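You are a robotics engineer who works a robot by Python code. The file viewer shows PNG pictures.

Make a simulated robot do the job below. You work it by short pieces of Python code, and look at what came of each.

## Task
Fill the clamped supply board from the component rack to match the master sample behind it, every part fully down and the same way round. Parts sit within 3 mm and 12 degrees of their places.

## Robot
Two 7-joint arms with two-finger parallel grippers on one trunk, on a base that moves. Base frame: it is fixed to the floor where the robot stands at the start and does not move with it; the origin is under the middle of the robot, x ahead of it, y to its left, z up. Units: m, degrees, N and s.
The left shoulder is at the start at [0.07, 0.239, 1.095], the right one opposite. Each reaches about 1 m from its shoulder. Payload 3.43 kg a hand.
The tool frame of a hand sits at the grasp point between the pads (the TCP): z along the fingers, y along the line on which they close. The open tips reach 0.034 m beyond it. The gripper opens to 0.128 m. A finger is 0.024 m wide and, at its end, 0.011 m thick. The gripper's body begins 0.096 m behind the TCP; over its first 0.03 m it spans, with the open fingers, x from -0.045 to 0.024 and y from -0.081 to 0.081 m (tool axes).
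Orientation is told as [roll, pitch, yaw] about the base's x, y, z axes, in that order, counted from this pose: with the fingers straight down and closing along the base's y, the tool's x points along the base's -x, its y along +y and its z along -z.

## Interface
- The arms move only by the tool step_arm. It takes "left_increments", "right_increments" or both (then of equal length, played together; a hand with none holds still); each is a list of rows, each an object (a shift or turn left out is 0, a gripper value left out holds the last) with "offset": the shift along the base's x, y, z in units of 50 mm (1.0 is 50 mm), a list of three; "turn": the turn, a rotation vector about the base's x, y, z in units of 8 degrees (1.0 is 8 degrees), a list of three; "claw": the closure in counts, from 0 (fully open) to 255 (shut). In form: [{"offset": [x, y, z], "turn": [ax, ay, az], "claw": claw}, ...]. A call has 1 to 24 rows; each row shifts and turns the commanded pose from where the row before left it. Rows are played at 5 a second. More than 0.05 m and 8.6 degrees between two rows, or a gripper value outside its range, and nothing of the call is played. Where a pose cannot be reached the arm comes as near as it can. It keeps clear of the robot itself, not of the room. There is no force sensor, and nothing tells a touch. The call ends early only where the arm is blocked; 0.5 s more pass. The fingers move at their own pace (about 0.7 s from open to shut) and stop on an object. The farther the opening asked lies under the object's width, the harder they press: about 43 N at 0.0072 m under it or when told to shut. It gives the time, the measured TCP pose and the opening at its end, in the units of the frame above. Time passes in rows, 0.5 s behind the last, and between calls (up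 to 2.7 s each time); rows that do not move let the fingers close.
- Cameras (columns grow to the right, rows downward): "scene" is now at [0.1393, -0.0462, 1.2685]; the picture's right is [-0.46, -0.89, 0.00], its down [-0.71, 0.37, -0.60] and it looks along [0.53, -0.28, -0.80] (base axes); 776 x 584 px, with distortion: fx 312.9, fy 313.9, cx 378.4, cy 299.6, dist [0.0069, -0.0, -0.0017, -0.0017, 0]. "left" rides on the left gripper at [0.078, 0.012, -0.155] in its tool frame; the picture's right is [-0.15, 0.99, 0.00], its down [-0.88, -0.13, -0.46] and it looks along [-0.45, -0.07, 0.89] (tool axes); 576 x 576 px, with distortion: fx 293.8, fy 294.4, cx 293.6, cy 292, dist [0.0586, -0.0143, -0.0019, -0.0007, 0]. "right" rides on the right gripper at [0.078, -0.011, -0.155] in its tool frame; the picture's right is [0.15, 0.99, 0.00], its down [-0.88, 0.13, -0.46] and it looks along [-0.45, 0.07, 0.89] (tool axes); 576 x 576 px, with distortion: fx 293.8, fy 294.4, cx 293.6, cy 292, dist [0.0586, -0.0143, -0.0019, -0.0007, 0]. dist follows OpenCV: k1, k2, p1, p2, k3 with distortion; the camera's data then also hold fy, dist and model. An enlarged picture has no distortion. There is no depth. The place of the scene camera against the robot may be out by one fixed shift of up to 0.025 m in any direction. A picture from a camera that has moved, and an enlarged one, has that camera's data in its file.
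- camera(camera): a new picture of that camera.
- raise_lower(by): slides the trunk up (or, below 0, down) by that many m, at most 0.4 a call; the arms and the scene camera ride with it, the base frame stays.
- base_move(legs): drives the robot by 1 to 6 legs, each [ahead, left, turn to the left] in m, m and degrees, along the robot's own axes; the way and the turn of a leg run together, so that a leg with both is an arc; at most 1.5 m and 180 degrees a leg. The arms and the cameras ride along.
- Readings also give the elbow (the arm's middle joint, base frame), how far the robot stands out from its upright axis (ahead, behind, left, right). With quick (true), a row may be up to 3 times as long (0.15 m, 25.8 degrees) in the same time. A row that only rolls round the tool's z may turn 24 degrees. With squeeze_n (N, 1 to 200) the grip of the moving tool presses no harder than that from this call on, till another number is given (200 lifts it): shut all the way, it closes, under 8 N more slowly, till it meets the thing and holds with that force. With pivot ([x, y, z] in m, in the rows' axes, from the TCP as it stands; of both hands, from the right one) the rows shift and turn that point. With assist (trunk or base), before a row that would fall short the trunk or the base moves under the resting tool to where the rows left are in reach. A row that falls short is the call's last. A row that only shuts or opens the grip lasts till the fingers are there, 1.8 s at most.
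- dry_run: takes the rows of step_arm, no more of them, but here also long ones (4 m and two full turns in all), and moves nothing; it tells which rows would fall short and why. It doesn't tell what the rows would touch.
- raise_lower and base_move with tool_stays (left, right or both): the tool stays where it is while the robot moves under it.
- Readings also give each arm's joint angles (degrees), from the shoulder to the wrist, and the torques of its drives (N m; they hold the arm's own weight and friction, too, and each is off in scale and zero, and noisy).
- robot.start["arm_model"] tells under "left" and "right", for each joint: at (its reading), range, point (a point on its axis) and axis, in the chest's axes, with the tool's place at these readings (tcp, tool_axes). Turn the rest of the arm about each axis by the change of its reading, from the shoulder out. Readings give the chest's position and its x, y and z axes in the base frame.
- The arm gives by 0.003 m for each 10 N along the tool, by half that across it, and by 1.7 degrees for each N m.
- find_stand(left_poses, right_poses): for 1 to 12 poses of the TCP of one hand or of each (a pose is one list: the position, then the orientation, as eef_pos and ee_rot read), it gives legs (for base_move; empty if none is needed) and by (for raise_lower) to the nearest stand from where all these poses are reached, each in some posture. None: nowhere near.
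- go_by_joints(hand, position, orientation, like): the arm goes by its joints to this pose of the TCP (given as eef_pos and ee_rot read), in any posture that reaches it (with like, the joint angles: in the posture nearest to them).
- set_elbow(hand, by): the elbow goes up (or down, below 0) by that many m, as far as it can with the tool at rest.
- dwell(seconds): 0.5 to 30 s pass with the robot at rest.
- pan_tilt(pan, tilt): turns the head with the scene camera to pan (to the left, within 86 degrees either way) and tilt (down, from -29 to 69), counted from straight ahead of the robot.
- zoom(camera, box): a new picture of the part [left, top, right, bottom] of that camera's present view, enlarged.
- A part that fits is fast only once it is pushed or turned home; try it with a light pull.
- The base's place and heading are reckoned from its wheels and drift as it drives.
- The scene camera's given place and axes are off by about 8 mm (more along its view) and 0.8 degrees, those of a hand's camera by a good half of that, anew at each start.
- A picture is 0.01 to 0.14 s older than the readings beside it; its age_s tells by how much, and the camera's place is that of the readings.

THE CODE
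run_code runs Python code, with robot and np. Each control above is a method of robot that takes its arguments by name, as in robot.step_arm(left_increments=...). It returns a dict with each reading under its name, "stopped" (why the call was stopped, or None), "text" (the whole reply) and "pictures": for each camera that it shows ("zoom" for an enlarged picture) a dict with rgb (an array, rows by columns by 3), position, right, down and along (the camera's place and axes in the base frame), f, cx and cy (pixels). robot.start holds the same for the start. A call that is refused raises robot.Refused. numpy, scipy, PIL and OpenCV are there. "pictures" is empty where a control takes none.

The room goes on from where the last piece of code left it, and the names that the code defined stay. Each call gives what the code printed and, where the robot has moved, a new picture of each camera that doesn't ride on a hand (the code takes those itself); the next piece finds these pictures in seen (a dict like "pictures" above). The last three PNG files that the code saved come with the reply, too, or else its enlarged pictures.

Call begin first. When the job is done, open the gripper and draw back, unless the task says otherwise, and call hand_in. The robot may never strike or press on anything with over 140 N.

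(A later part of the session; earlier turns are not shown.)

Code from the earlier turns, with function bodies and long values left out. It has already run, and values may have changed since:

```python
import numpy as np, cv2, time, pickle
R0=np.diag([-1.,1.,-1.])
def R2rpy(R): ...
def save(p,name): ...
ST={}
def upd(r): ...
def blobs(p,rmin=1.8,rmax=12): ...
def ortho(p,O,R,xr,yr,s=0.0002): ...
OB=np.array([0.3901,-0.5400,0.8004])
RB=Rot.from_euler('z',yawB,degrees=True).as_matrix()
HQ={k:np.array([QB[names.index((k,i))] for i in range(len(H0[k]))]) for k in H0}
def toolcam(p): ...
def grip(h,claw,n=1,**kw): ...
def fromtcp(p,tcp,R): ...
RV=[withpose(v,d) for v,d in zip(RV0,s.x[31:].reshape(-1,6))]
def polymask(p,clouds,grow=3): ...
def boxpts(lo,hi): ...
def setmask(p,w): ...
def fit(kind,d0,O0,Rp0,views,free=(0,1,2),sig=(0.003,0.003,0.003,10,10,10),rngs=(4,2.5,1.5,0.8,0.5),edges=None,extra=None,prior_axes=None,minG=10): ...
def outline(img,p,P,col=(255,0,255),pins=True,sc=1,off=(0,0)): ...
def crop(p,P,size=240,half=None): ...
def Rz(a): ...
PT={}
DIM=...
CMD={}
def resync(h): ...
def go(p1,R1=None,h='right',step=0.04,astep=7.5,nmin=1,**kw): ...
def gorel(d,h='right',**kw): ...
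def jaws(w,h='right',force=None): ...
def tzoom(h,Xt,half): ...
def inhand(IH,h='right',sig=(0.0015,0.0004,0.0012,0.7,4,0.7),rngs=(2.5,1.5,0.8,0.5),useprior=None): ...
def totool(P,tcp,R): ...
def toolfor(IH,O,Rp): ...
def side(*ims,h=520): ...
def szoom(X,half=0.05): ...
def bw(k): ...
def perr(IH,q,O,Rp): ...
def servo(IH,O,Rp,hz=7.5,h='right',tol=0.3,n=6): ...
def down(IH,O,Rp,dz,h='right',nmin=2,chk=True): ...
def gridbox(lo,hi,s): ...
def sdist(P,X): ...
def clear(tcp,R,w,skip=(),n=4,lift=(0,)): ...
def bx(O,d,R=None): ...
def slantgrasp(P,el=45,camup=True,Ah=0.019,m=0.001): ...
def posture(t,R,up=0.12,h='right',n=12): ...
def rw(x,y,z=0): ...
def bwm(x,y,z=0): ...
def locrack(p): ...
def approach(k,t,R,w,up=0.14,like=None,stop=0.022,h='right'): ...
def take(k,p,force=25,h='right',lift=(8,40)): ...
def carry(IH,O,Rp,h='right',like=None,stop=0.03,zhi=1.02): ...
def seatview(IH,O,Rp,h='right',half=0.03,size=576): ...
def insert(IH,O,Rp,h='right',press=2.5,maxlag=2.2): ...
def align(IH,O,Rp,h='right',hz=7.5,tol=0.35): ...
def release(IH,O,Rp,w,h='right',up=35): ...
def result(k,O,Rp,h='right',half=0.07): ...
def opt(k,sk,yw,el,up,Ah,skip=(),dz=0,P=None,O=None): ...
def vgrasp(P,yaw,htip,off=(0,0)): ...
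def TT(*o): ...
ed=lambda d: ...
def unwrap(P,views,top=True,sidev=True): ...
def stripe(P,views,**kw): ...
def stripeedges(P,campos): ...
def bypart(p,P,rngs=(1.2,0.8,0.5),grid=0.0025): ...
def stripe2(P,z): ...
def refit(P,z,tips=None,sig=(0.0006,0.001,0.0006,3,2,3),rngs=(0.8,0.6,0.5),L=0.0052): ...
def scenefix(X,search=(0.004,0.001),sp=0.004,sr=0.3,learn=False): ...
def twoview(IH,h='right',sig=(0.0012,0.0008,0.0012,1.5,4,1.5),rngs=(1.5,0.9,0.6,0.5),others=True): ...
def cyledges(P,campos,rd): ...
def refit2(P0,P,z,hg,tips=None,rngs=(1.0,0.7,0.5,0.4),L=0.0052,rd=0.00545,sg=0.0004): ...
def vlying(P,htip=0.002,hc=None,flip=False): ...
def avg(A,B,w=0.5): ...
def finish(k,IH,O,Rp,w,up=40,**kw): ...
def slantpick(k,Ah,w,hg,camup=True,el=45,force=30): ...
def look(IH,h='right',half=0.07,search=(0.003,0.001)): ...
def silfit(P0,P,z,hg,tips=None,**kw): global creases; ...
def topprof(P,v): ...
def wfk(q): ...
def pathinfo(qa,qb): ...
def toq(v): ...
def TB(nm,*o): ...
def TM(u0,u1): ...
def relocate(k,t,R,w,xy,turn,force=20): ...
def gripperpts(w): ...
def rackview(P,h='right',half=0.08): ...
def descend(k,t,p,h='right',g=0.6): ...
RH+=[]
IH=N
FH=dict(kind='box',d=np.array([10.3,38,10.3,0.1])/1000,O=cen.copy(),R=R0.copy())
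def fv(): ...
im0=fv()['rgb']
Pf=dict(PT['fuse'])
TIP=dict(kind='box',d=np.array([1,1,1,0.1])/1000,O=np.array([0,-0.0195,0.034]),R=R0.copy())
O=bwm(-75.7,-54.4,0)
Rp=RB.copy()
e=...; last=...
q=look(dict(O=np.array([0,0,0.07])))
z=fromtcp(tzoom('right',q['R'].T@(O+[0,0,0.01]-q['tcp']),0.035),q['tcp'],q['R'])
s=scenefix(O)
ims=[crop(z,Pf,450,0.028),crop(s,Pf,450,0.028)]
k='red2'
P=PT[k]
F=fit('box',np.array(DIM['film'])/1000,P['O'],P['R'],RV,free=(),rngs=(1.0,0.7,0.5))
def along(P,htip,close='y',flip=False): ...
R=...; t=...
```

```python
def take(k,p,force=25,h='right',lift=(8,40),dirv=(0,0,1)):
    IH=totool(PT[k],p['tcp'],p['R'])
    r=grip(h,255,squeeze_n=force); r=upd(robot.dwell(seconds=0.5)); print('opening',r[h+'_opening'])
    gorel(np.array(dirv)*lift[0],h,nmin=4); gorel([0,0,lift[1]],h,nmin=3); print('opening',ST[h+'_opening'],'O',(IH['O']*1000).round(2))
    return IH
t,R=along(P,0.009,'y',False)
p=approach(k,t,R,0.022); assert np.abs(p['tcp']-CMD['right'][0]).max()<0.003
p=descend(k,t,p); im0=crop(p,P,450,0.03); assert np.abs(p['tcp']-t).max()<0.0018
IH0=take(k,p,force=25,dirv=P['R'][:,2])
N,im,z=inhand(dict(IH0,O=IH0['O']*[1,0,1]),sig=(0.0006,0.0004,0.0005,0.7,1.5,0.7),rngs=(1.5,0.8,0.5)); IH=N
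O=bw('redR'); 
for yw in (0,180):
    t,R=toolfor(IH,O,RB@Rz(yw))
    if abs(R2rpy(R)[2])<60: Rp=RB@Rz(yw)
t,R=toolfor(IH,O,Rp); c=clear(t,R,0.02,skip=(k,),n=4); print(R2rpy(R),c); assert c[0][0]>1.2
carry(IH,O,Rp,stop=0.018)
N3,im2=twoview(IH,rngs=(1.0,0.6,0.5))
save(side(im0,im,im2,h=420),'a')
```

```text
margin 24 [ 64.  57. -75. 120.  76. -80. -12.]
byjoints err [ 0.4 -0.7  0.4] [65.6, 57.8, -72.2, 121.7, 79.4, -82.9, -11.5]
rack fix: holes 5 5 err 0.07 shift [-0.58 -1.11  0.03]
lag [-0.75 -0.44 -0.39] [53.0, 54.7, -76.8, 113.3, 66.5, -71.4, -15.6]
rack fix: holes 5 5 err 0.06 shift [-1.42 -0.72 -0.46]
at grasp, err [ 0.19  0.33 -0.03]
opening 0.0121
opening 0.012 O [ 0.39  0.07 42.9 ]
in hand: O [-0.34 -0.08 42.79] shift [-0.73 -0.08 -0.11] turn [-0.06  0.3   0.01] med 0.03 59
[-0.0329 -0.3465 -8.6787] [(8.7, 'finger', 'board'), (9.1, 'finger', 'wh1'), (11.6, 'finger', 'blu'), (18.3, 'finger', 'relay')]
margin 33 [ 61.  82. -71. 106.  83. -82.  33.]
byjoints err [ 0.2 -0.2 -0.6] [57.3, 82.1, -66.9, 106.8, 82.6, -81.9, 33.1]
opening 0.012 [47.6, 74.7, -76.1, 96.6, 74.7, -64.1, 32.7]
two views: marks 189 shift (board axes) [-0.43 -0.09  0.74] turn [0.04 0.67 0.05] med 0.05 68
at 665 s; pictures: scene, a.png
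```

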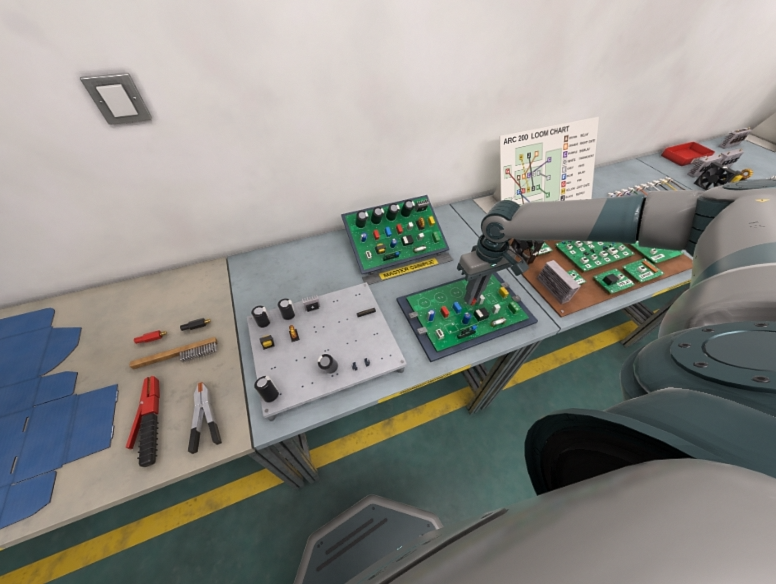

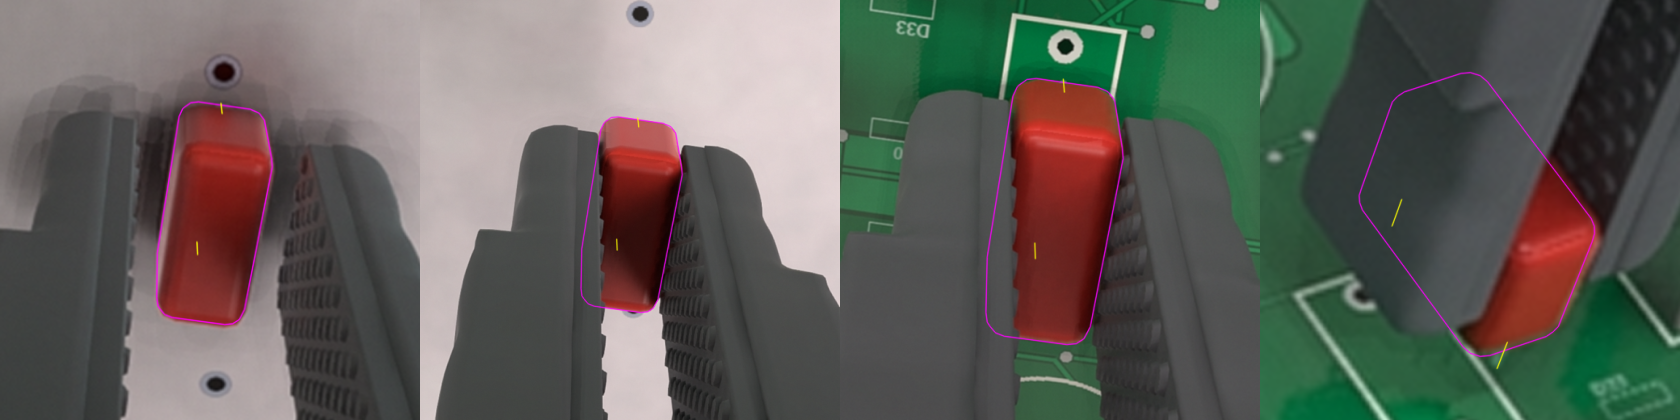

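```python
IH=avg(IH,N3)
finish(k,IH,O,Rp,0.020)
```

```text
servo [ 0.16 -0.44 12.76] [0.3  0.14 0.07] 69
servo [-0.07  0.05  6.97] [-0.32 -0.07  0.05] 65
down 2.0 -> seat err [-0.03 -0.04  5.7 ] [-0.32 -0.07  0.05] lag [ 0.71 -0.78  0.19] open 0.012
down 2.0 -> seat err [-0.03 -0.14  3.15] [-0.31 -0.08  0.05] lag [ 0.7  -0.89 -0.35] open 0.012
down 2.0 -> seat err [-0.06 -0.14  0.81] [-0.32 -0.07  0.06] lag [ 0.67 -0.89 -0.69] open 0.012
down 2.0 -> seat err [-0.13 -0.16 -0.34] [-0.31 -0.06  0.06] lag [ 0.61 -0.91  0.15] open 0.012
down 2.0 -> seat err [-0.14 -0.15 -0.36] [-0.36 -0.03  0.06] lag [ 0.63 -0.86  2.14] open 0.012
seated True
open 0.0201
at 673 s; pictures: scene, a.png
```

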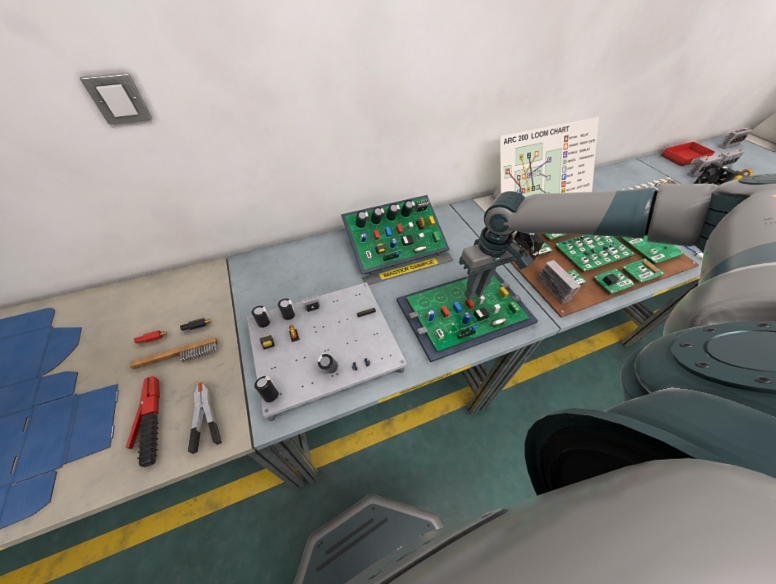

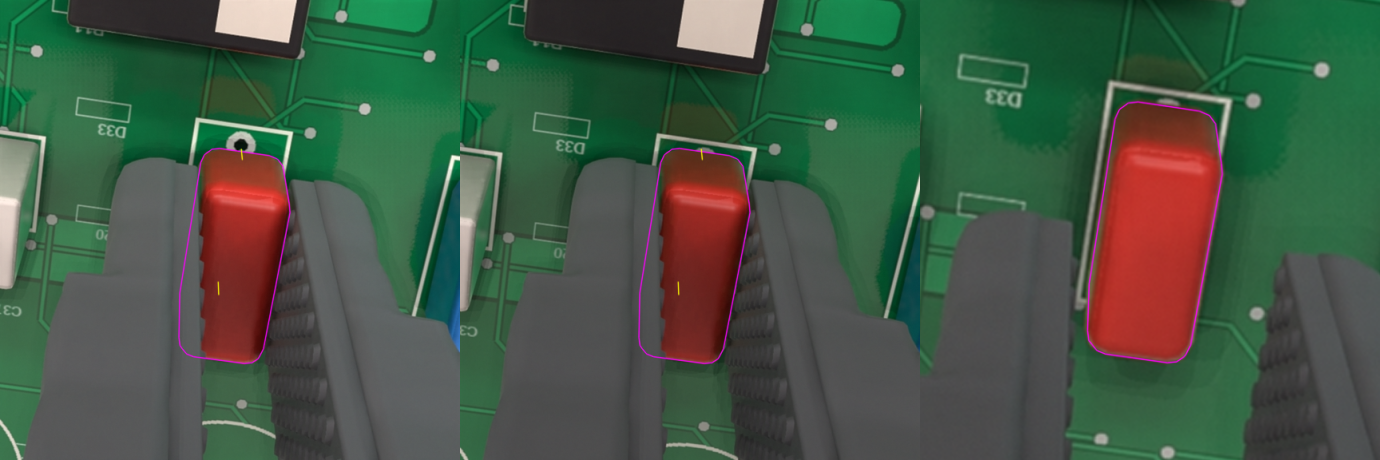

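```python
RH+=[rw(0,-130.4+11.25),rw(0,-130.4-11.25),rw(140.4,-65.2+10),rw(140.4,-65.2-10)]
def masked(v,boxes,w=None):
    u=dict(v); u['mask']=v['mask']|polymask(v,boxes,1); return u
UP={'tor':[boxpts((-0.0155,-0.0075,0.004),(0.0155,0.0075,0.034))],'trafo':[boxpts((-0.0065,-0.0145,0.004),(0.0065,0.0145,0.027)),boxpts((-0.0135,-0.011,0.006),(0.0135,0.011,0.022))]}
BASE={}
for k2,d in (('tor',(34,20,3,0.4)),('trafo',(26,28,3,0.4))):
    P=PT[k2]; vs=[masked(v,[P['O']+b@RB.T for b in UP[k2]]) for v in RV]
    F=fit('box',np.array(d)/1000,P['O'],RB,vs,free=(0,1,2),sig=(0.001,0.001,0.0001,0.1,0.1,1),rngs=(1.2,0.8,0.5)); BASE[k2]=F
    print(k2,(F['d']*1000).round(2),(F['x'][:3]*1000).round(2),F['med'],F['n'])
P=PT['hs']
F=fit('box',np.array([14,40,38,0.1])/1000,rw(143.4,0),RB,[masked(v,[boxpts((-0.012,-0.016,0),(-0.003,0.016,0.026))@RB.T+P['O']]) for v in RV],free=(0,1,2),sig=(0.002,0.001,0.0001,0.1,0.1,1),rngs=(2,1.2,0.8,0.5)); BASE['hs']=F; print('hs',(F['d']*1000).round(2),(F['O']-P['O'])@RB*1000,F['med'])
save(np.vstack([np.hstack([crop(v,BASE[k2],280,0.032) for v in RV]) for k2 in BASE]),'a')
```

```text
tor [33.45 19.45  3.73  0.4 ] [-0.1  -0.04  0.05] 0.049689113979351 231
trafo [25.49 27.57  3.49  0.4 ] [-0.12 -0.03  0.02] 0.07687244352718021 75
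hs [15.05 40.14 36.01  0.1 ] [ 3.4534  0.0613 -0.0124] 0.06606331868708387
at 673 s; pictures: a.png
```

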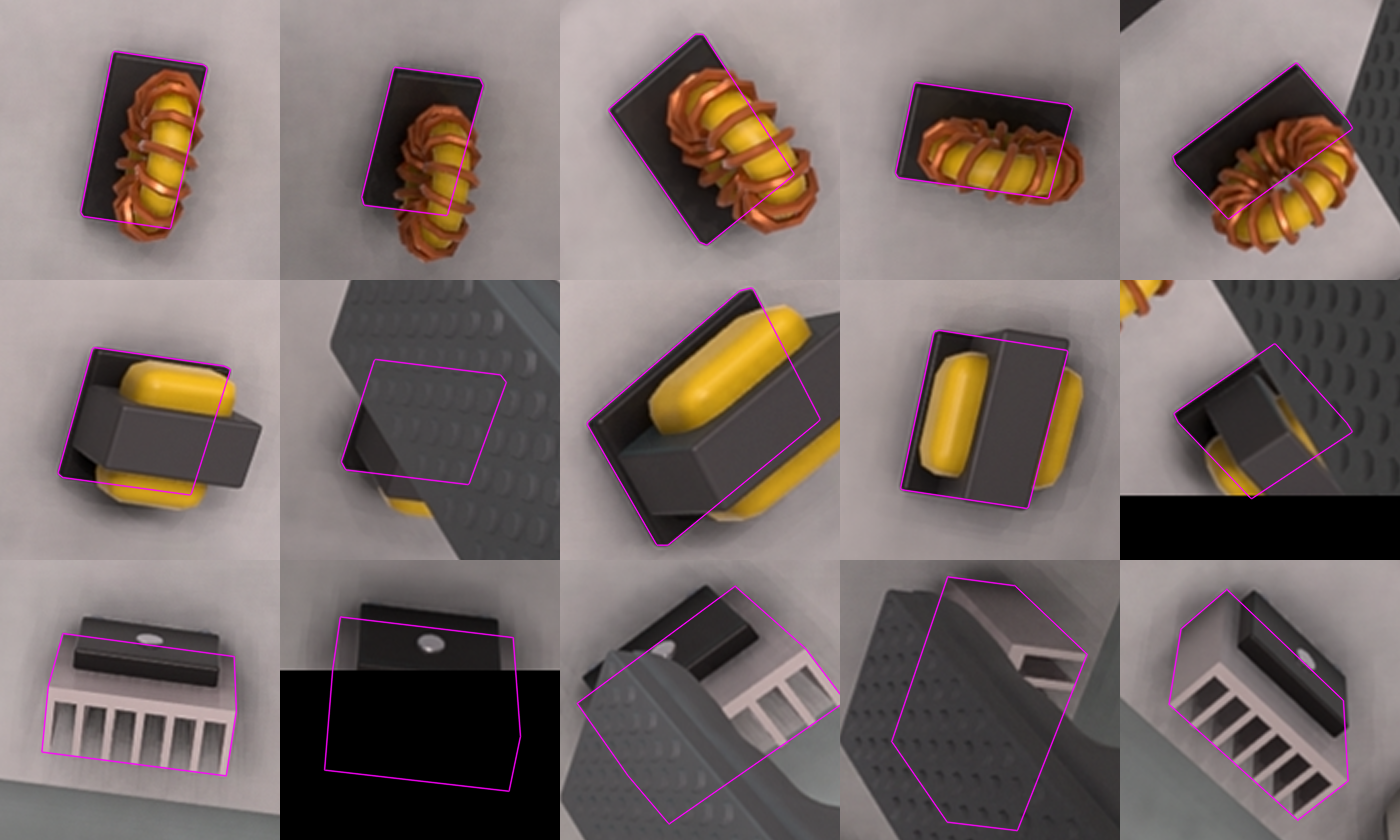

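```python
def basefit(k,IH0,rngs=(1.2,0.8,0.5)):
    B=BASE[k]; off=(B['O']-PT[k]['O']) if k=='hs' else np.zeros(3); off=RB.T@off
    Ob=IH0['O']*[1,0,1]+IH0['R']@off
    z=toolcam(tzoom('right',IH0['O']+IH0['R'][:,2]*0.01,0.036)); z['tcp']=np.zeros(3); z['R']=np.eye(3); setmask(z,ST['right_opening']-0.0006)
    z['mask']|=polymask(z,[IH0['O']*[1,0,1]+b@IH0['R'].T for b in UP[k]],1)
    F=fit('box',B['d'],Ob,IH0['R'],[z],free=(),sig=(0.0006,0.0006,0.0003,0.3,0.3,1),prior_axes=np.eye(3),rngs=rngs)
    print('base in hand: shift',(F['x'][:3]*1000).round(2),'turn',np.degrees(F['x'][3:]).round(2),round(F['med'],2),F['n'])
    im=z['rgb'].copy(); outline(im,z,F)
    return dict(IH0,O=F['O']-F['R']@off,R=F['R']),im
UP['hs']=[boxpts((-0.012,-0.016,0),(-0.003,0.016,0.026))]
def vpick(k,htip,w,off=(0,0),force=25,stop=0.022):
    P=PT[k]; t,R=vgrasp(P,0,htip,off); c=clear(t,R,w,skip=(k,),n=2); print(c); assert c[0][0]>1.2
    p=approach(k,t,R,w,stop=stop); assert np.abs(p['tcp']-CMD['right'][0]).max()<0.003
    p=descend(k,t,p); im0=crop(p,BASE[k],450,0.035); assert np.abs(p['tcp']-t).max()<0.0018
    IH0=take(k,p,force=force); IH,im=basefit(k,IH0); return IH0,IH,[im0,im]
for k2 in ('tor','trafo','hs'): PT[k2]['rough']=True
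k='tor'; IH0,IH,ims=vpick(k,0.009,0.026,stop=0.026)
O=bw('tor'); Rp=RB.copy(); t,R=toolfor(IH,O,Rp); c=clear(t,R,0.022,skip=(k,),n=3); print(c); assert c[0][0]>1.2
carry(IH,O,Rp,stop=0.02)
N,im=basefit(k,IH,rngs=(0.6,0.5))
save(side(*ims,im,h=450),'a')
```

```text
[(9.0, 'finger', 'rack'), (26.2, 'finger', 'trafo')]
margin 37 [  86.   24. -101.   94.   85.  -78.   80.]
byjoints err [-0.1  1.   0.1] [86.0, 25.1, -96.7, 96.0, 85.5, -82.0, 80.5]
rack fix: holes 2 2 err 0.08 shift [-0.23 -0.01 -0.16]
lag [ 0.07  0.05 -0.29] [76.2, 22.7, -101.3, 89.0, 77.1, -73.4, 78.4]
rack fix: holes 2 2 err 0.05 shift [-0.1  -0.06 -0.09]
at grasp, err [ 0.94 -0.37  0.29]
opening 0.0105
opening 0.0105 O [ 0.76  0.22 43.3 ]
base in hand: shift [-0.56 -0.29 -0.07] turn [ 0.01  0.02 -0.02] 0.02 81
[(9.2, 'finger', 'board'), (10.0, 'finger', 'yel'), (10.6, 'finger', 'wh1')]
margin 36 [ 70.  86. -81.  97.  87. -79.  20.]
byjoints err [-0.3 -0.1 -0.2] [69.6, 85.7, -80.8, 97.2, 87.3, -79.4, 20.6]
opening 0.0105 [55.4, 77.8, -86.2, 87.2, 83.7, -60.0, 19.8]
base in hand: shift [ 0.04 -0.29 -0.02] turn [0.   0.01 0.07] 0.05 83
at 693 s; pictures: scene, a.png
```

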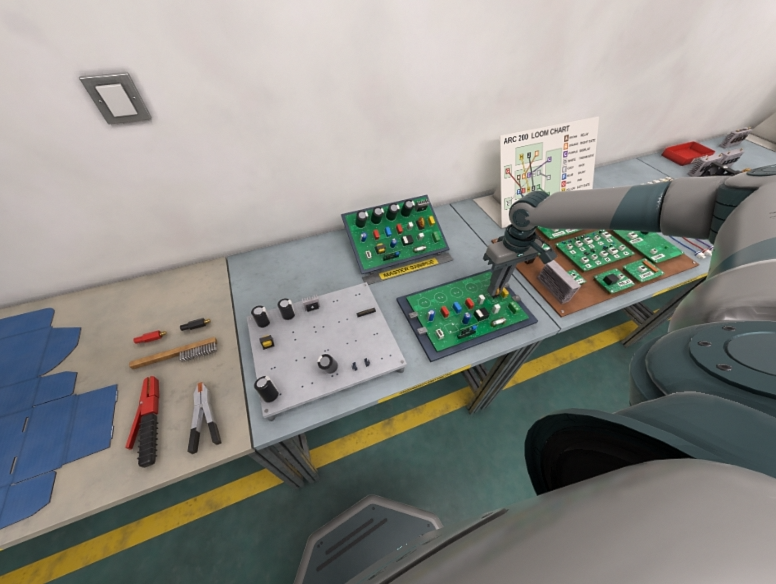

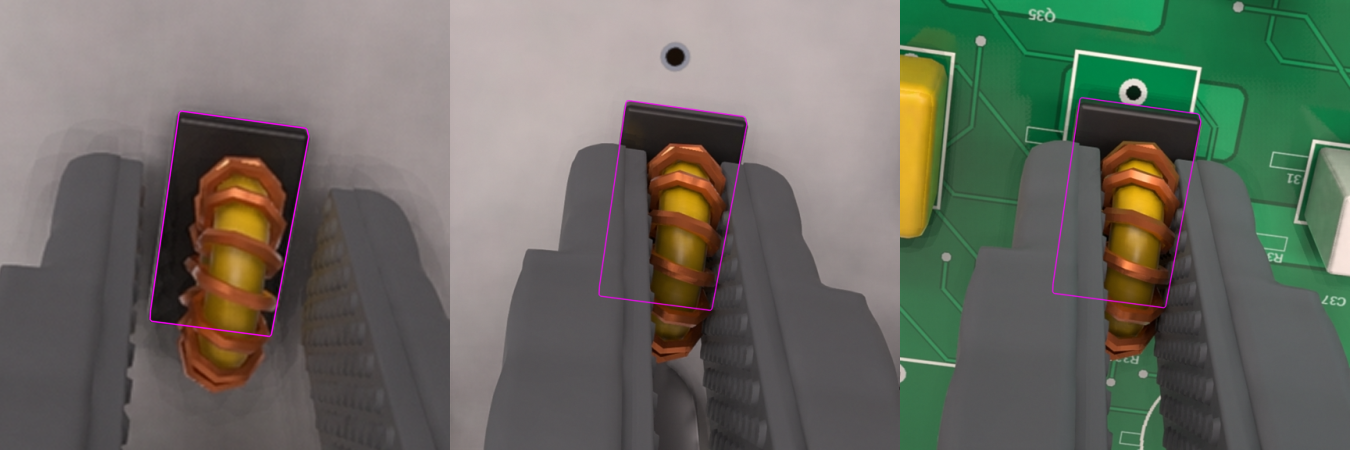

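```python
ok=finish(k,IH,O,Rp,0.022,up=45)
assert ok
RH+=[rw(70.2-12,65.2),rw(70.2+12,65.2)]
k='trafo'; IH0,IH,ims=vpick(k,0.009,0.037,stop=0.022)
gorel([0,0,30]); p=rackview(PT[k]); o=ortho(p,rw(70.2,130.4),RB,(-0.025,0.025),(-0.025,0.025),0.0001)
B=blobs({'rgb':o},8,25); print((25-B[:,::-1]*0.1).round(2), ((HQ['trafo']-HQ['trafo'].mean(0))*1000).round(2))
save(side(*ims,o,h=450),'b')
```

```text
servo [-0.51  0.07 13.12] [-0.04 -0.02 -0.  ] 66
servo [-0.18 -0.5   8.4 ] [-0.01  0.01  0.02] 65
servo [-0.39 -0.36  7.45] [-0.02  0.01  0.02] 63
servo [-0.53  0.21  7.75] [-0.03  0.    0.01] 64
servo [-0.2   0.45  7.33] [-0.02  0.    0.01] 65
servo [ 0.09 -0.28  7.59] [-0.01  0.    0.02] 65
down 2.0 -> seat err [0.52 0.35 5.23] [-0.01  0.01  0.02] lag [0.86 0.15 0.12] open 0.0105
down 2.0 -> seat err [0.23 0.39 3.62] [-0.02  0.01  0.03] lag [0.57 0.2  0.51] open 0.0105
down 2.0 -> seat err [0.4  0.2  1.87] [-0.02  0.02  0.02] lag [0.75 0.02 0.76] open 0.0105
down 2.0 -> seat err [ 0.39 -0.17 -0.11] [-0.03  0.01  0.01] lag [ 0.73 -0.34  0.79] open 0.0105
down 2.0 -> seat err [ 0.41 -0.31 -0.42] [-0.07  0.02 -0.  ] lag [ 0.75 -0.45  2.47] open 0.0105
down 2.0 -> seat err [ 0.39 -0.31 -0.42] [-0.1   0.13 -0.02] lag [ 0.83 -0.44  4.47] open 0.0105
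seated True
open 0.0225
[(9.0, 'finger', 'rack'), (42.6, 'finger', 'CA')]
margin 37 [  86.   16. -100.   87.   86.  -78.   81.]
byjoints err [0.  1.  1.1] [86.2, 16.8, -96.3, 89.4, 86.4, -82.5, 81.9]
rack fix: holes 2 2 err 0.08 shift [ 0.27  0.1  -0.1 ]
lag [ 0.69 -0.08  0.22] [75.7, 14.4, -100.8, 81.6, 77.9, -74.0, 79.1]
rack fix: holes 2 2 err 0.1 shift [ 0.97  1.16 -0.17]
at grasp, err [ 0.09 -0.37 -0.25]
opening 0.0271
opening 0.0271 O [-0.03  0.48 42.75]
base in hand: shift [ 0.51 -0.19  0.02] turn [-0.   -0.    0.01] 0.01 91
rack fix: holes 2 2 err 0.02 shift [-0.4   0.54 -0.2 ]
[[ 9.03 -9.19]
 [-9.04  8.83]] [[-9.  9.  0.]
 [ 9. -9.  0.]]
at 723 s; pictures: scene, a.png, b.png
```

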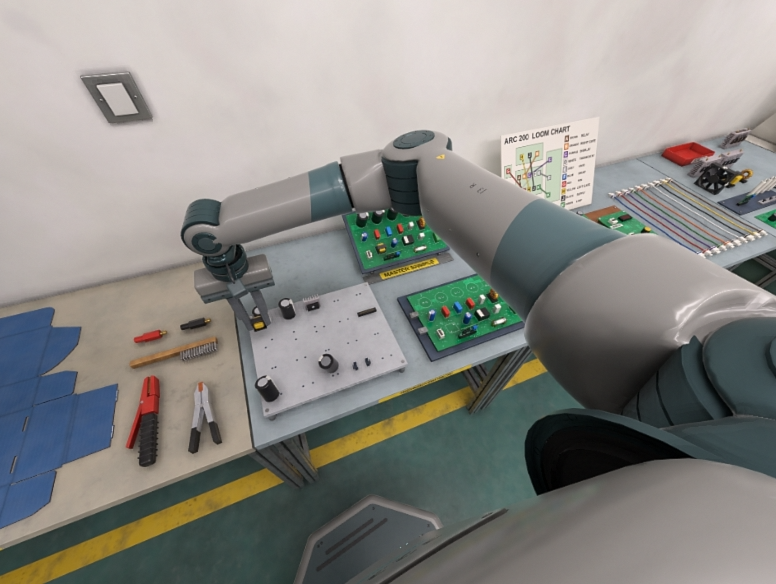

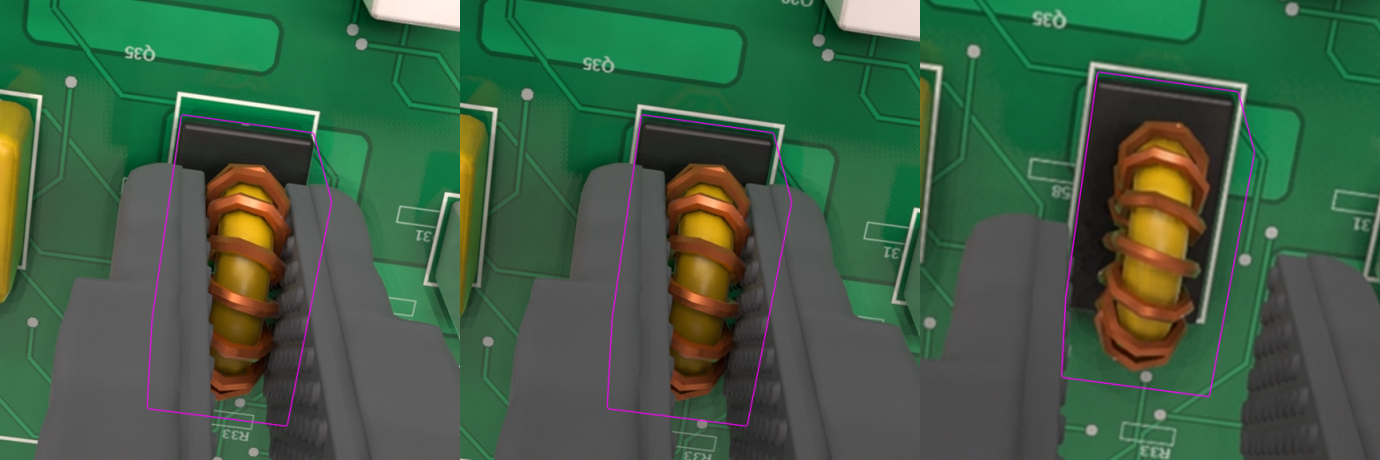

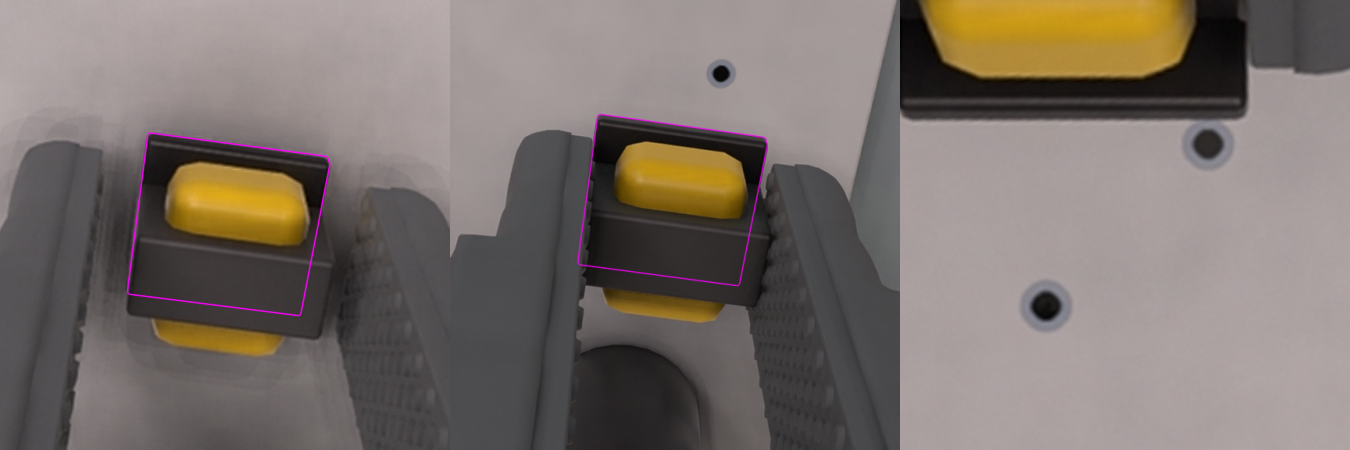

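```python
RH+=[rw(70.2+9,130.4-9),rw(70.2-9,130.4+9)]
O=bw('trafo'); Rp=RB.copy(); t,R=toolfor(IH,O,Rp); c=clear(t,R,0.035,skip=(k,),n=3); print(c); assert c[0][0]>1.2
carry(IH,O,Rp,stop=0.02)
N,im=basefit(k,IH,rngs=(0.6,0.5)); assert np.abs(N['O']-IH['O']).max()<0.0008
ok=finish(k,IH,O,Rp,0.035,up=50); assert ok
k='hs'; PT[k]['d']=np.array([22,40,36,0.3])/1000
IH0,IH,ims=vpick(k,0.014,0.049,off=(0.0035,0),stop=0.026,force=30)
gorel([0,0,35]); p=rackview(PT[k]); o=ortho(p,rw(140.4,0),RB,(-0.025,0.025),(-0.025,0.025),0.0001)
B=blobs({'rgb':o},8,25); print((25-B[:,::-1]*0.1).round(2), (HQ['hs']*1000).round(2))
save(side(*ims,o,h=450),'b')
```

```text
[(6.8, 'finger', 'bcB'), (7.2, 'finger', 'conn'), (8.6, 'finger', 'board')]
margin 23 [ 73.  81. -86. 121.  82. -81.  49.]
byjoints err [ 0.2 -0.7  0.1] [71.9, 80.8, -83.9, 121.5, 81.1, -81.8, 50.1]
opening 0.0271 [56.7, 73.7, -89.7, 111.3, 68.1, -64.7, 51.4]
base in hand: shift [ 0.05 -0.18 -0.03] turn [ 0.    0.   -0.06] 0.03 91
servo [ 0.95  0.16 11.05] [ 0.21 -0.13  0.02] 36
servo [-0.34 -0.03  7.65] [-0.14  0.12  0.04] 33
down 2.0 -> seat err [-0.39  0.07  6.49] [-0.13  0.13  0.04] lag [ 0.23 -0.46  0.59] open 0.0271
down 2.0 -> seat err [-0.49  0.39  4.13] [-0.16  0.08  0.05] lag [ 0.1  -0.12  0.23] open 0.0271
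down 2.0 -> seat err [-0.15  0.46  1.62] [-0.15  0.01  0.03] lag [ 0.38 -0.06 -0.27] open 0.0271
down 2.0 -> seat err [-0.16  0.44 -0.44] [-0.13  0.06  0.04] lag [ 0.41 -0.09 -0.33] open 0.0271
down 2.0 -> seat err [-0.16  0.43 -0.57] [-0.13  0.07  0.04] lag [ 0.41 -0.11  1.53] open 0.0271
down 2.0 -> seat err [-0.15  0.46 -0.63] [-0.09  0.04  0.03] lag [ 0.4  -0.11  3.48] open 0.0271
seated True
open 0.035
[(3.1, 'finger', 'CB'), (14.0, 'finger', 'rack')]
margin 25 [ 83.  29. -95.  84.  85. -81.  64.]
byjoints err [ 0.1 -0.4 -1.5] [84.3, 29.8, -90.9, 85.9, 85.3, -85.7, 65.1]
rack fix: holes 2 1 err 8.99 shift [0.75 0.41 0.16]
lag [ 1.05 -0.6  -0.22] [74.4, 26.9, -95.0, 78.3, 78.6, -75.4, 62.2]
rack fix: holes 2 1 err 9.26 shift [-0.48 -0.08 -0.1 ]
at grasp, err [ 0.27 -0.22 -0.18]
opening 0.0388
opening 0.0388 O [ 3.57  0.19 47.84]
base in hand: shift [-0.61  0.   -0.07] turn [ 0.    0.08 -0.04] 0.02 30
rack fix: holes 2 1 err 8.62 shift [ 0.1   0.01 -0.04]
[[  6.76   0.14]
 [ -6.79 -12.36]
 [ -6.83  12.62]] [[  55.78 -126.92    0.  ]
 [  55.78 -101.9     0.  ]
 [  69.27 -114.41    0.  ]]
at 752 s; pictures: scene, a.png, b.png
```

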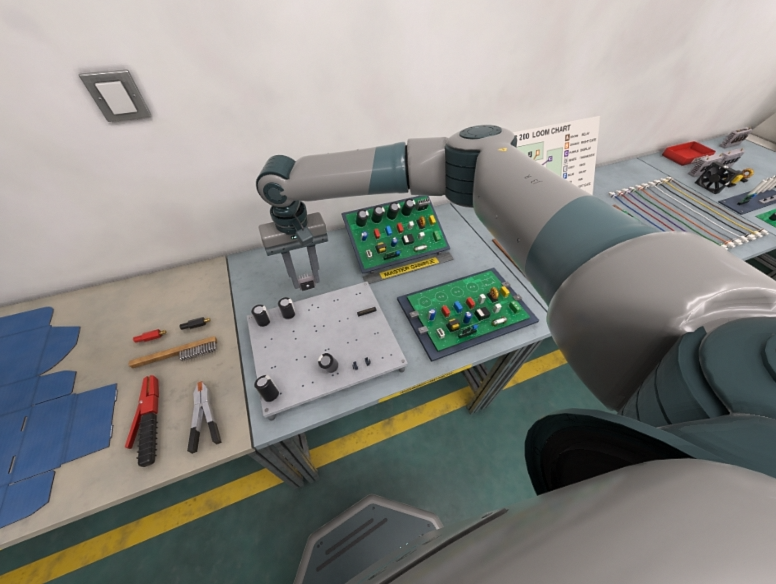

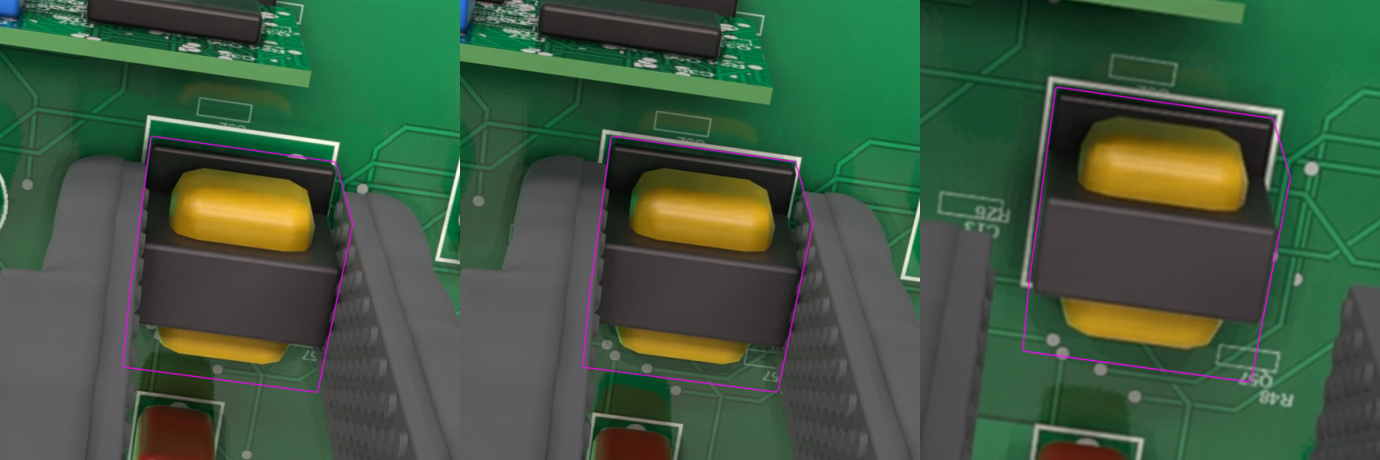

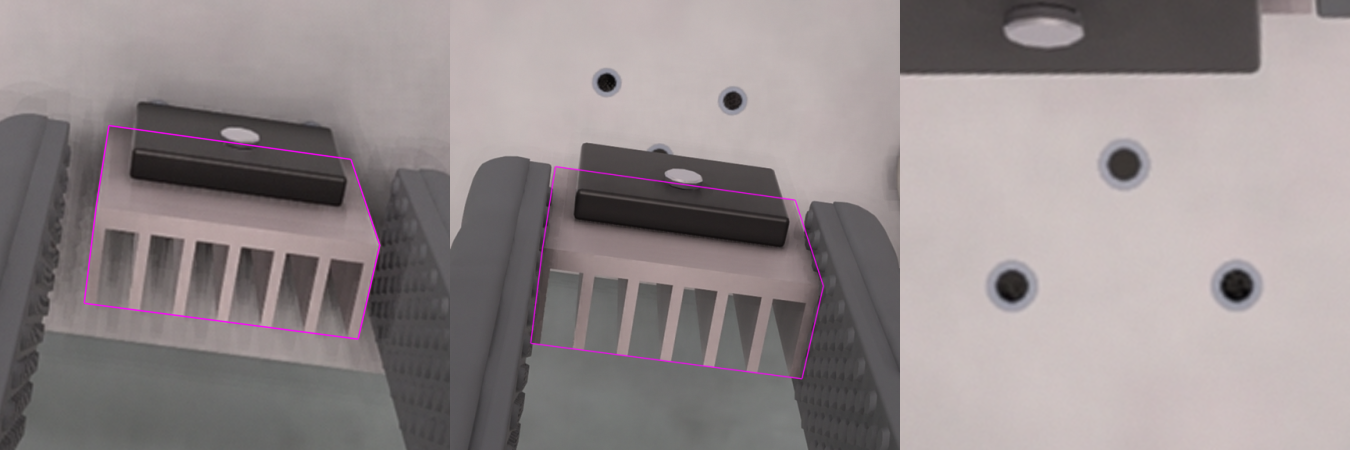

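```python
RH+=[rw(140.4+6.75,0),rw(140.4-6.75,12.5),rw(140.4-6.75,-12.5)]
O=bwm(62.52,-114.41); Rp=RB.copy(); t,R=toolfor(IH,O,Rp); c=clear(t,R,0.048,skip=(k,),n=3); print(c); assert c[0][0]>1.2
carry(IH,O,Rp,stop=0.02)
N,im0=basefit(k,IH,rngs=(0.6,0.5)); assert np.abs(N['O']-IH['O']).max()<0.0008
q=align(IH,O,Rp); im=seatview(IH,O,Rp)
ok,q=insert(IH,O,Rp); print(ok)
save(side(im0,im,seatview(IH,O,Rp),h=460),'a')
```

```text
[(11.3, 'finger', 'cR2'), (13.7, 'finger', 'board'), (30.3, 'finger', 'tor')]
margin 34 [ 76.  79. -85.  82.  89. -81.  12.]
byjoints err [-0.3 -2.5 -0.3] [74.9, 78.9, -83.4, 82.7, 88.1, -81.8, 12.7]
opening 0.0388 [60.2, 72.1, -85.9, 73.3, 88.1, -64.3, 10.1]
base in hand: shift [-0.02 -0.   -0.02] turn [0.   0.05 0.03] 0.02 35
servo [ 1.39  0.86 11.48] [ 0.21 -0.25  0.01] 44
servo [ 0.23 -0.27  7.18] [-0.14 -0.05  0.02] 39
servo [-0.27 -0.52  6.64] [-0.13 -0.06  0.02] 39
servo [-0.7   0.34  6.95] [0.08 0.51 0.03] 40
servo [-0.19 -0.11  8.16] [-0.06  0.11  0.01] 40
down 2.0 -> seat err [-0.15 -0.26  6.2 ] [-0.05  0.02  0.01] lag [ 0.96 -0.53  0.8 ] open 0.0388
down 2.0 -> seat err [ 0.17 -0.49  3.47] [-0.04  0.09  0.02] lag [ 1.34 -0.77  0.06] open 0.0388
down 2.0 -> seat err [ 0.21 -0.01  1.64] [-0.05 -0.25  0.02] lag [ 1.09 -0.27  0.25] open 0.0388
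down 2.0 -> seat err [ 0.12 -0.01  0.14] [-0.03 -0.3  -0.01] lag [ 0.95 -0.29  0.75] open 0.0388
down 2.0 -> seat err [ 0.12 -0.01 -0.43] [-0.03 -0.28 -0.02] lag [ 0.96 -0.3   2.19] open 0.0388
down 2.0 -> seat err [ 0.11 -0.01 -0.44] [-0.02 -0.25 -0.03] lag [ 0.99 -0.31  4.17] open 0.0388
True
at 768 s; pictures: scene, a.png
```

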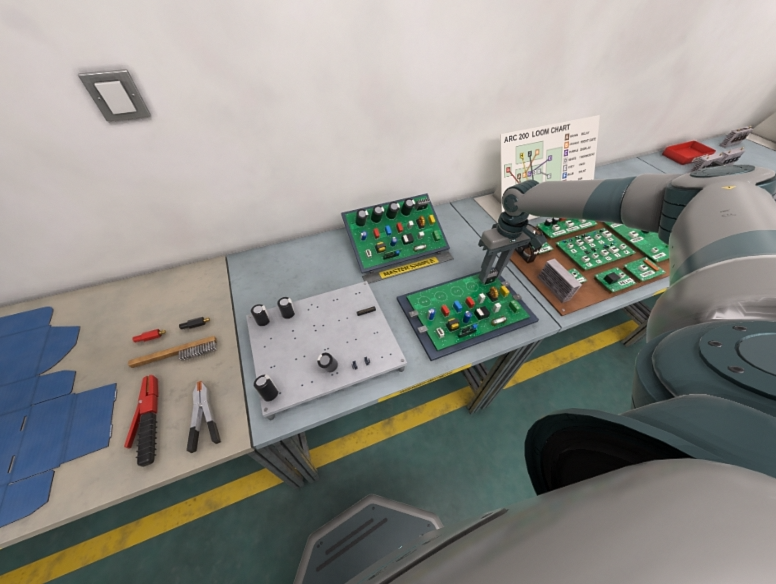

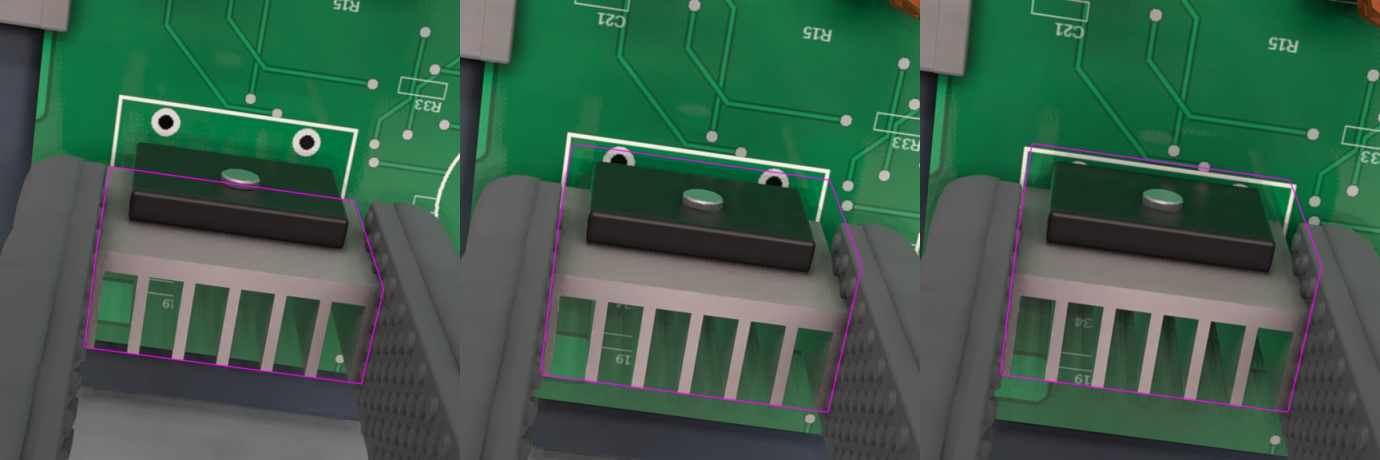

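```python
release(IH,O,Rp,0.048,up=45); imh=result(k,O,Rp)
P=PT['CB']; o=ortho(RV[3],P['O']+[0,0,0.0497],RB,(-0.02,0.02),(-0.02,0.02),0.0001)
g=o.astype(float).mean(2); m=(g>110).astype(np.uint8); m[:,300:]=0; ys,xs=np.nonzero(m[60:340,60:340]); print('disc',(ys.max()-ys.min())/20,(ys.max()+ys.min())/2+60,xs.min()+60)
RD=(ys.max()-ys.min()+1)/20000
def bigpick(k,htip=0.024):
    P=PT[k]
    opts=[along(P,htip,'x',fl) for fl in (False,True)]
    # the one that ends with the camera toward the robot
    t,R=[o for o in opts if abs(R2rpy(toolfor(totool(P,*o),OB,RB@Rz(-90))[1])[2])<60][0]
    c=clear(t,R,0.044,skip=(k,),n=2); print(R2rpy(R).round(1),c); assert c[0][0]>1.2
    p=approach(k,t,R,0.046,stop=0.034); assert np.abs(p['tcp']-CMD['right'][0]).max()<0.003
    p=descend(k,t,p); im0=crop(p,P,450,0.035); assert np.abs(p['tcp']-t).max()<0.0018
    IH0=take(k,p,force=35,lift=(8,30))
    N,im,z=inhand(dict(IH0,O=IH0['O']*[1,0,1]),sig=(0.0008,0.0006,0.0005,0.7,1.5,0.7),rngs=(1.5,0.8,0.5))
    IH,im=refit2(IH0,N,z,0.037,rngs=(0.8,0.6,0.5),rd=RD)
    z2=dict(z); z2.pop('mask'); st=stripe(IH,[z2],sidev=False)
    return IH0,IH,z,[im0,im]
k='CB'; IH0,IH,z,ims=bigpick(k)
save(side(imh,*ims,h=480),'a')
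```

```text
open 0.048
disc 10.9 200.0 93
[ 0.   0.  -8.8] [(13.3, 'finger', 'CA'), (24.0, 'finger', 'rack')]
margin 36 [ 86.  21. -99.  79.  88. -79.  67.]
byjoints err [0.1 0.3 0.8] [87.5, 21.9, -97.0, 81.3, 89.0, -81.6, 68.6]
rack fix: holes 4 4 err 0.15 shift [ 0.26  0.67 -0.87]
lag [1.38 0.64 0.12] [79.2, 19.4, -100.4, 75.1, 83.4, -73.8, 66.6]
rack fix: holes 4 4 err 0.14 shift [0.18 0.94 0.2 ]
at grasp, err [-1.07 -0.04 -0.04]
opening 0.0337
opening 0.0337 O [-1.18  0.12 57.96]
in hand: O [-0.46 -0.27 57.96] shift [ 0.72 -0.27  0.  ] turn [0.07 0.76 0.  ] med 0.03 188
refit O [-0.48 -0.26 57.82] turn since grip, part axes [-0.28  0.27  0.12] med 0.08 res [ 1.3 -0.6 -0.3]
top rise [-28.2, -28.3] fall [29.8, 29.6]
at 785 s; pictures: scene, a.png
```

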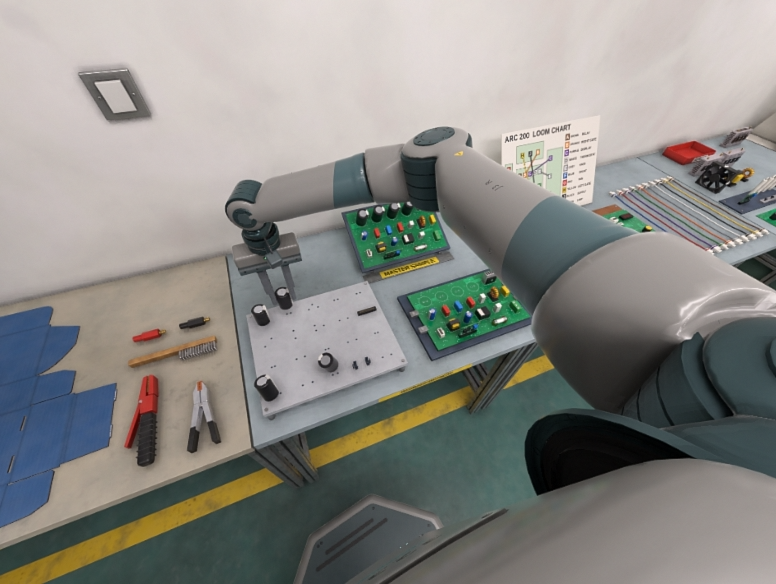

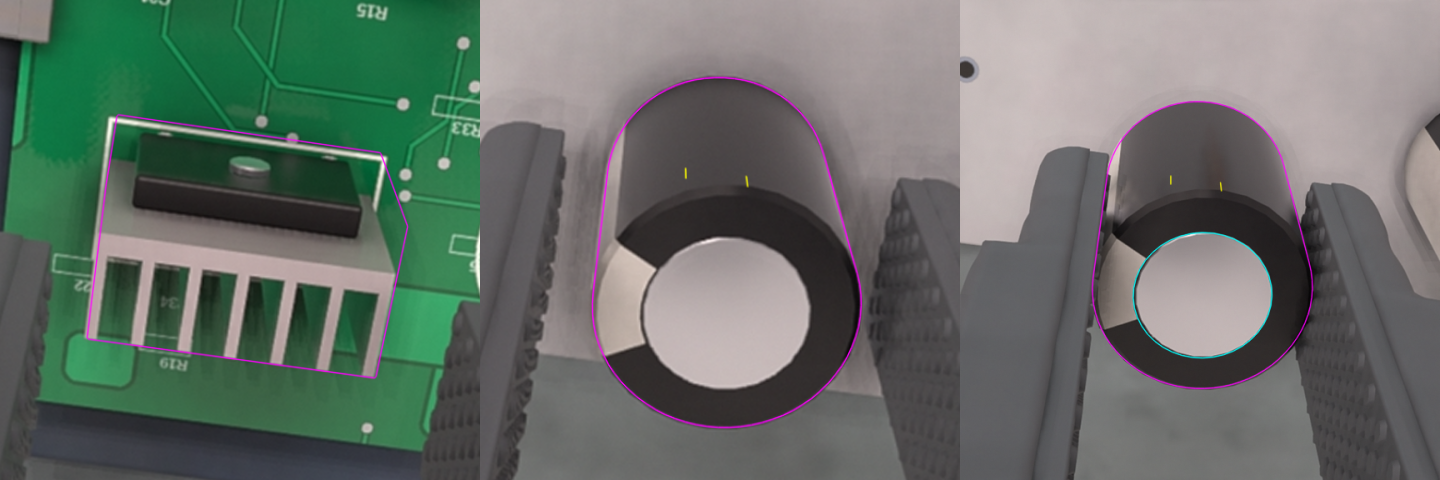

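```python
O=bw('C4'); Rp=RB@Rz(-90); t,R=toolfor(IH,O,Rp); c=clear(t,R,0.041,skip=(k,),n=3); print(c); assert c[0][0]>1.2
carry(IH,O,Rp,stop=0.03)
N,im0,z=inhand(IH,sig=(0.0005,0.0005,0.0004,0.7,1,0.7),rngs=(0.6,0.5))
q=align(IH,O,Rp); im=seatview(IH,O,Rp,half=0.04)
ok,q=insert(IH,O,Rp); print(ok)
save(side(im0,im,seatview(IH,O,Rp,half=0.04),h=460),'a')
```

```text
[(3.7, 'finger', 'hs'), (23.7, 'finger', 'board'), (26.2, 'finger', 'tor')]
margin 35 [ 77.  78. -87.  91.  87. -80.  22.]
byjoints err [0.6 0.2 0.1] [79.6, 78.2, -89.6, 91.8, 87.0, -80.1, 23.4]
opening 0.0337 [66.3, 72.8, -92.3, 84.1, 84.7, -64.3, 22.2]
in hand: O [-0.37 -0.27 57.75] shift [ 0.1  -0.02 -0.07] turn [0.29 0.43 0.01] med 0.04 187
servo [ 1.09  0.73 12.21] [ 0.37 -0.02  0.15] 48
servo [0.45 0.35 8.23] [-0.07  0.25  0.14] 47
servo [-0.01 -0.01  7.75] [-0.06  0.22  0.14] 49
down 2.0 -> seat err [ 0.08 -0.16  6.15] [-0.06  0.23  0.14] lag [ 0.92 -0.69  0.82] open 0.0337
down 2.0 -> seat err [0.63 0.29 3.84] [-0.08  0.2   0.13] lag [ 1.43 -0.22  0.51] open 0.0337
down 2.0 -> seat err [0.16 0.31 1.83] [-0.04  0.28  0.14] lag [ 1.05 -0.25  0.5 ] open 0.0337
down 2.0 -> seat err [ 0.27  0.06 -0.16] [-0.04  0.23  0.15] lag [ 1.1  -0.49  0.52] open 0.0337
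down 2.0 -> seat err [ 0.33 -0.09 -0.46] [-0.22 -0.16  0.13] lag [ 0.75 -0.46  2.21] open 0.0337
down 2.0 -> seat err [ 0.41 -0.01 -0.42] [-0.02 -0.04  0.15] lag [ 0.95 -0.59  4.25] open 0.0337
True
at 799 s; pictures: scene, a.png
```

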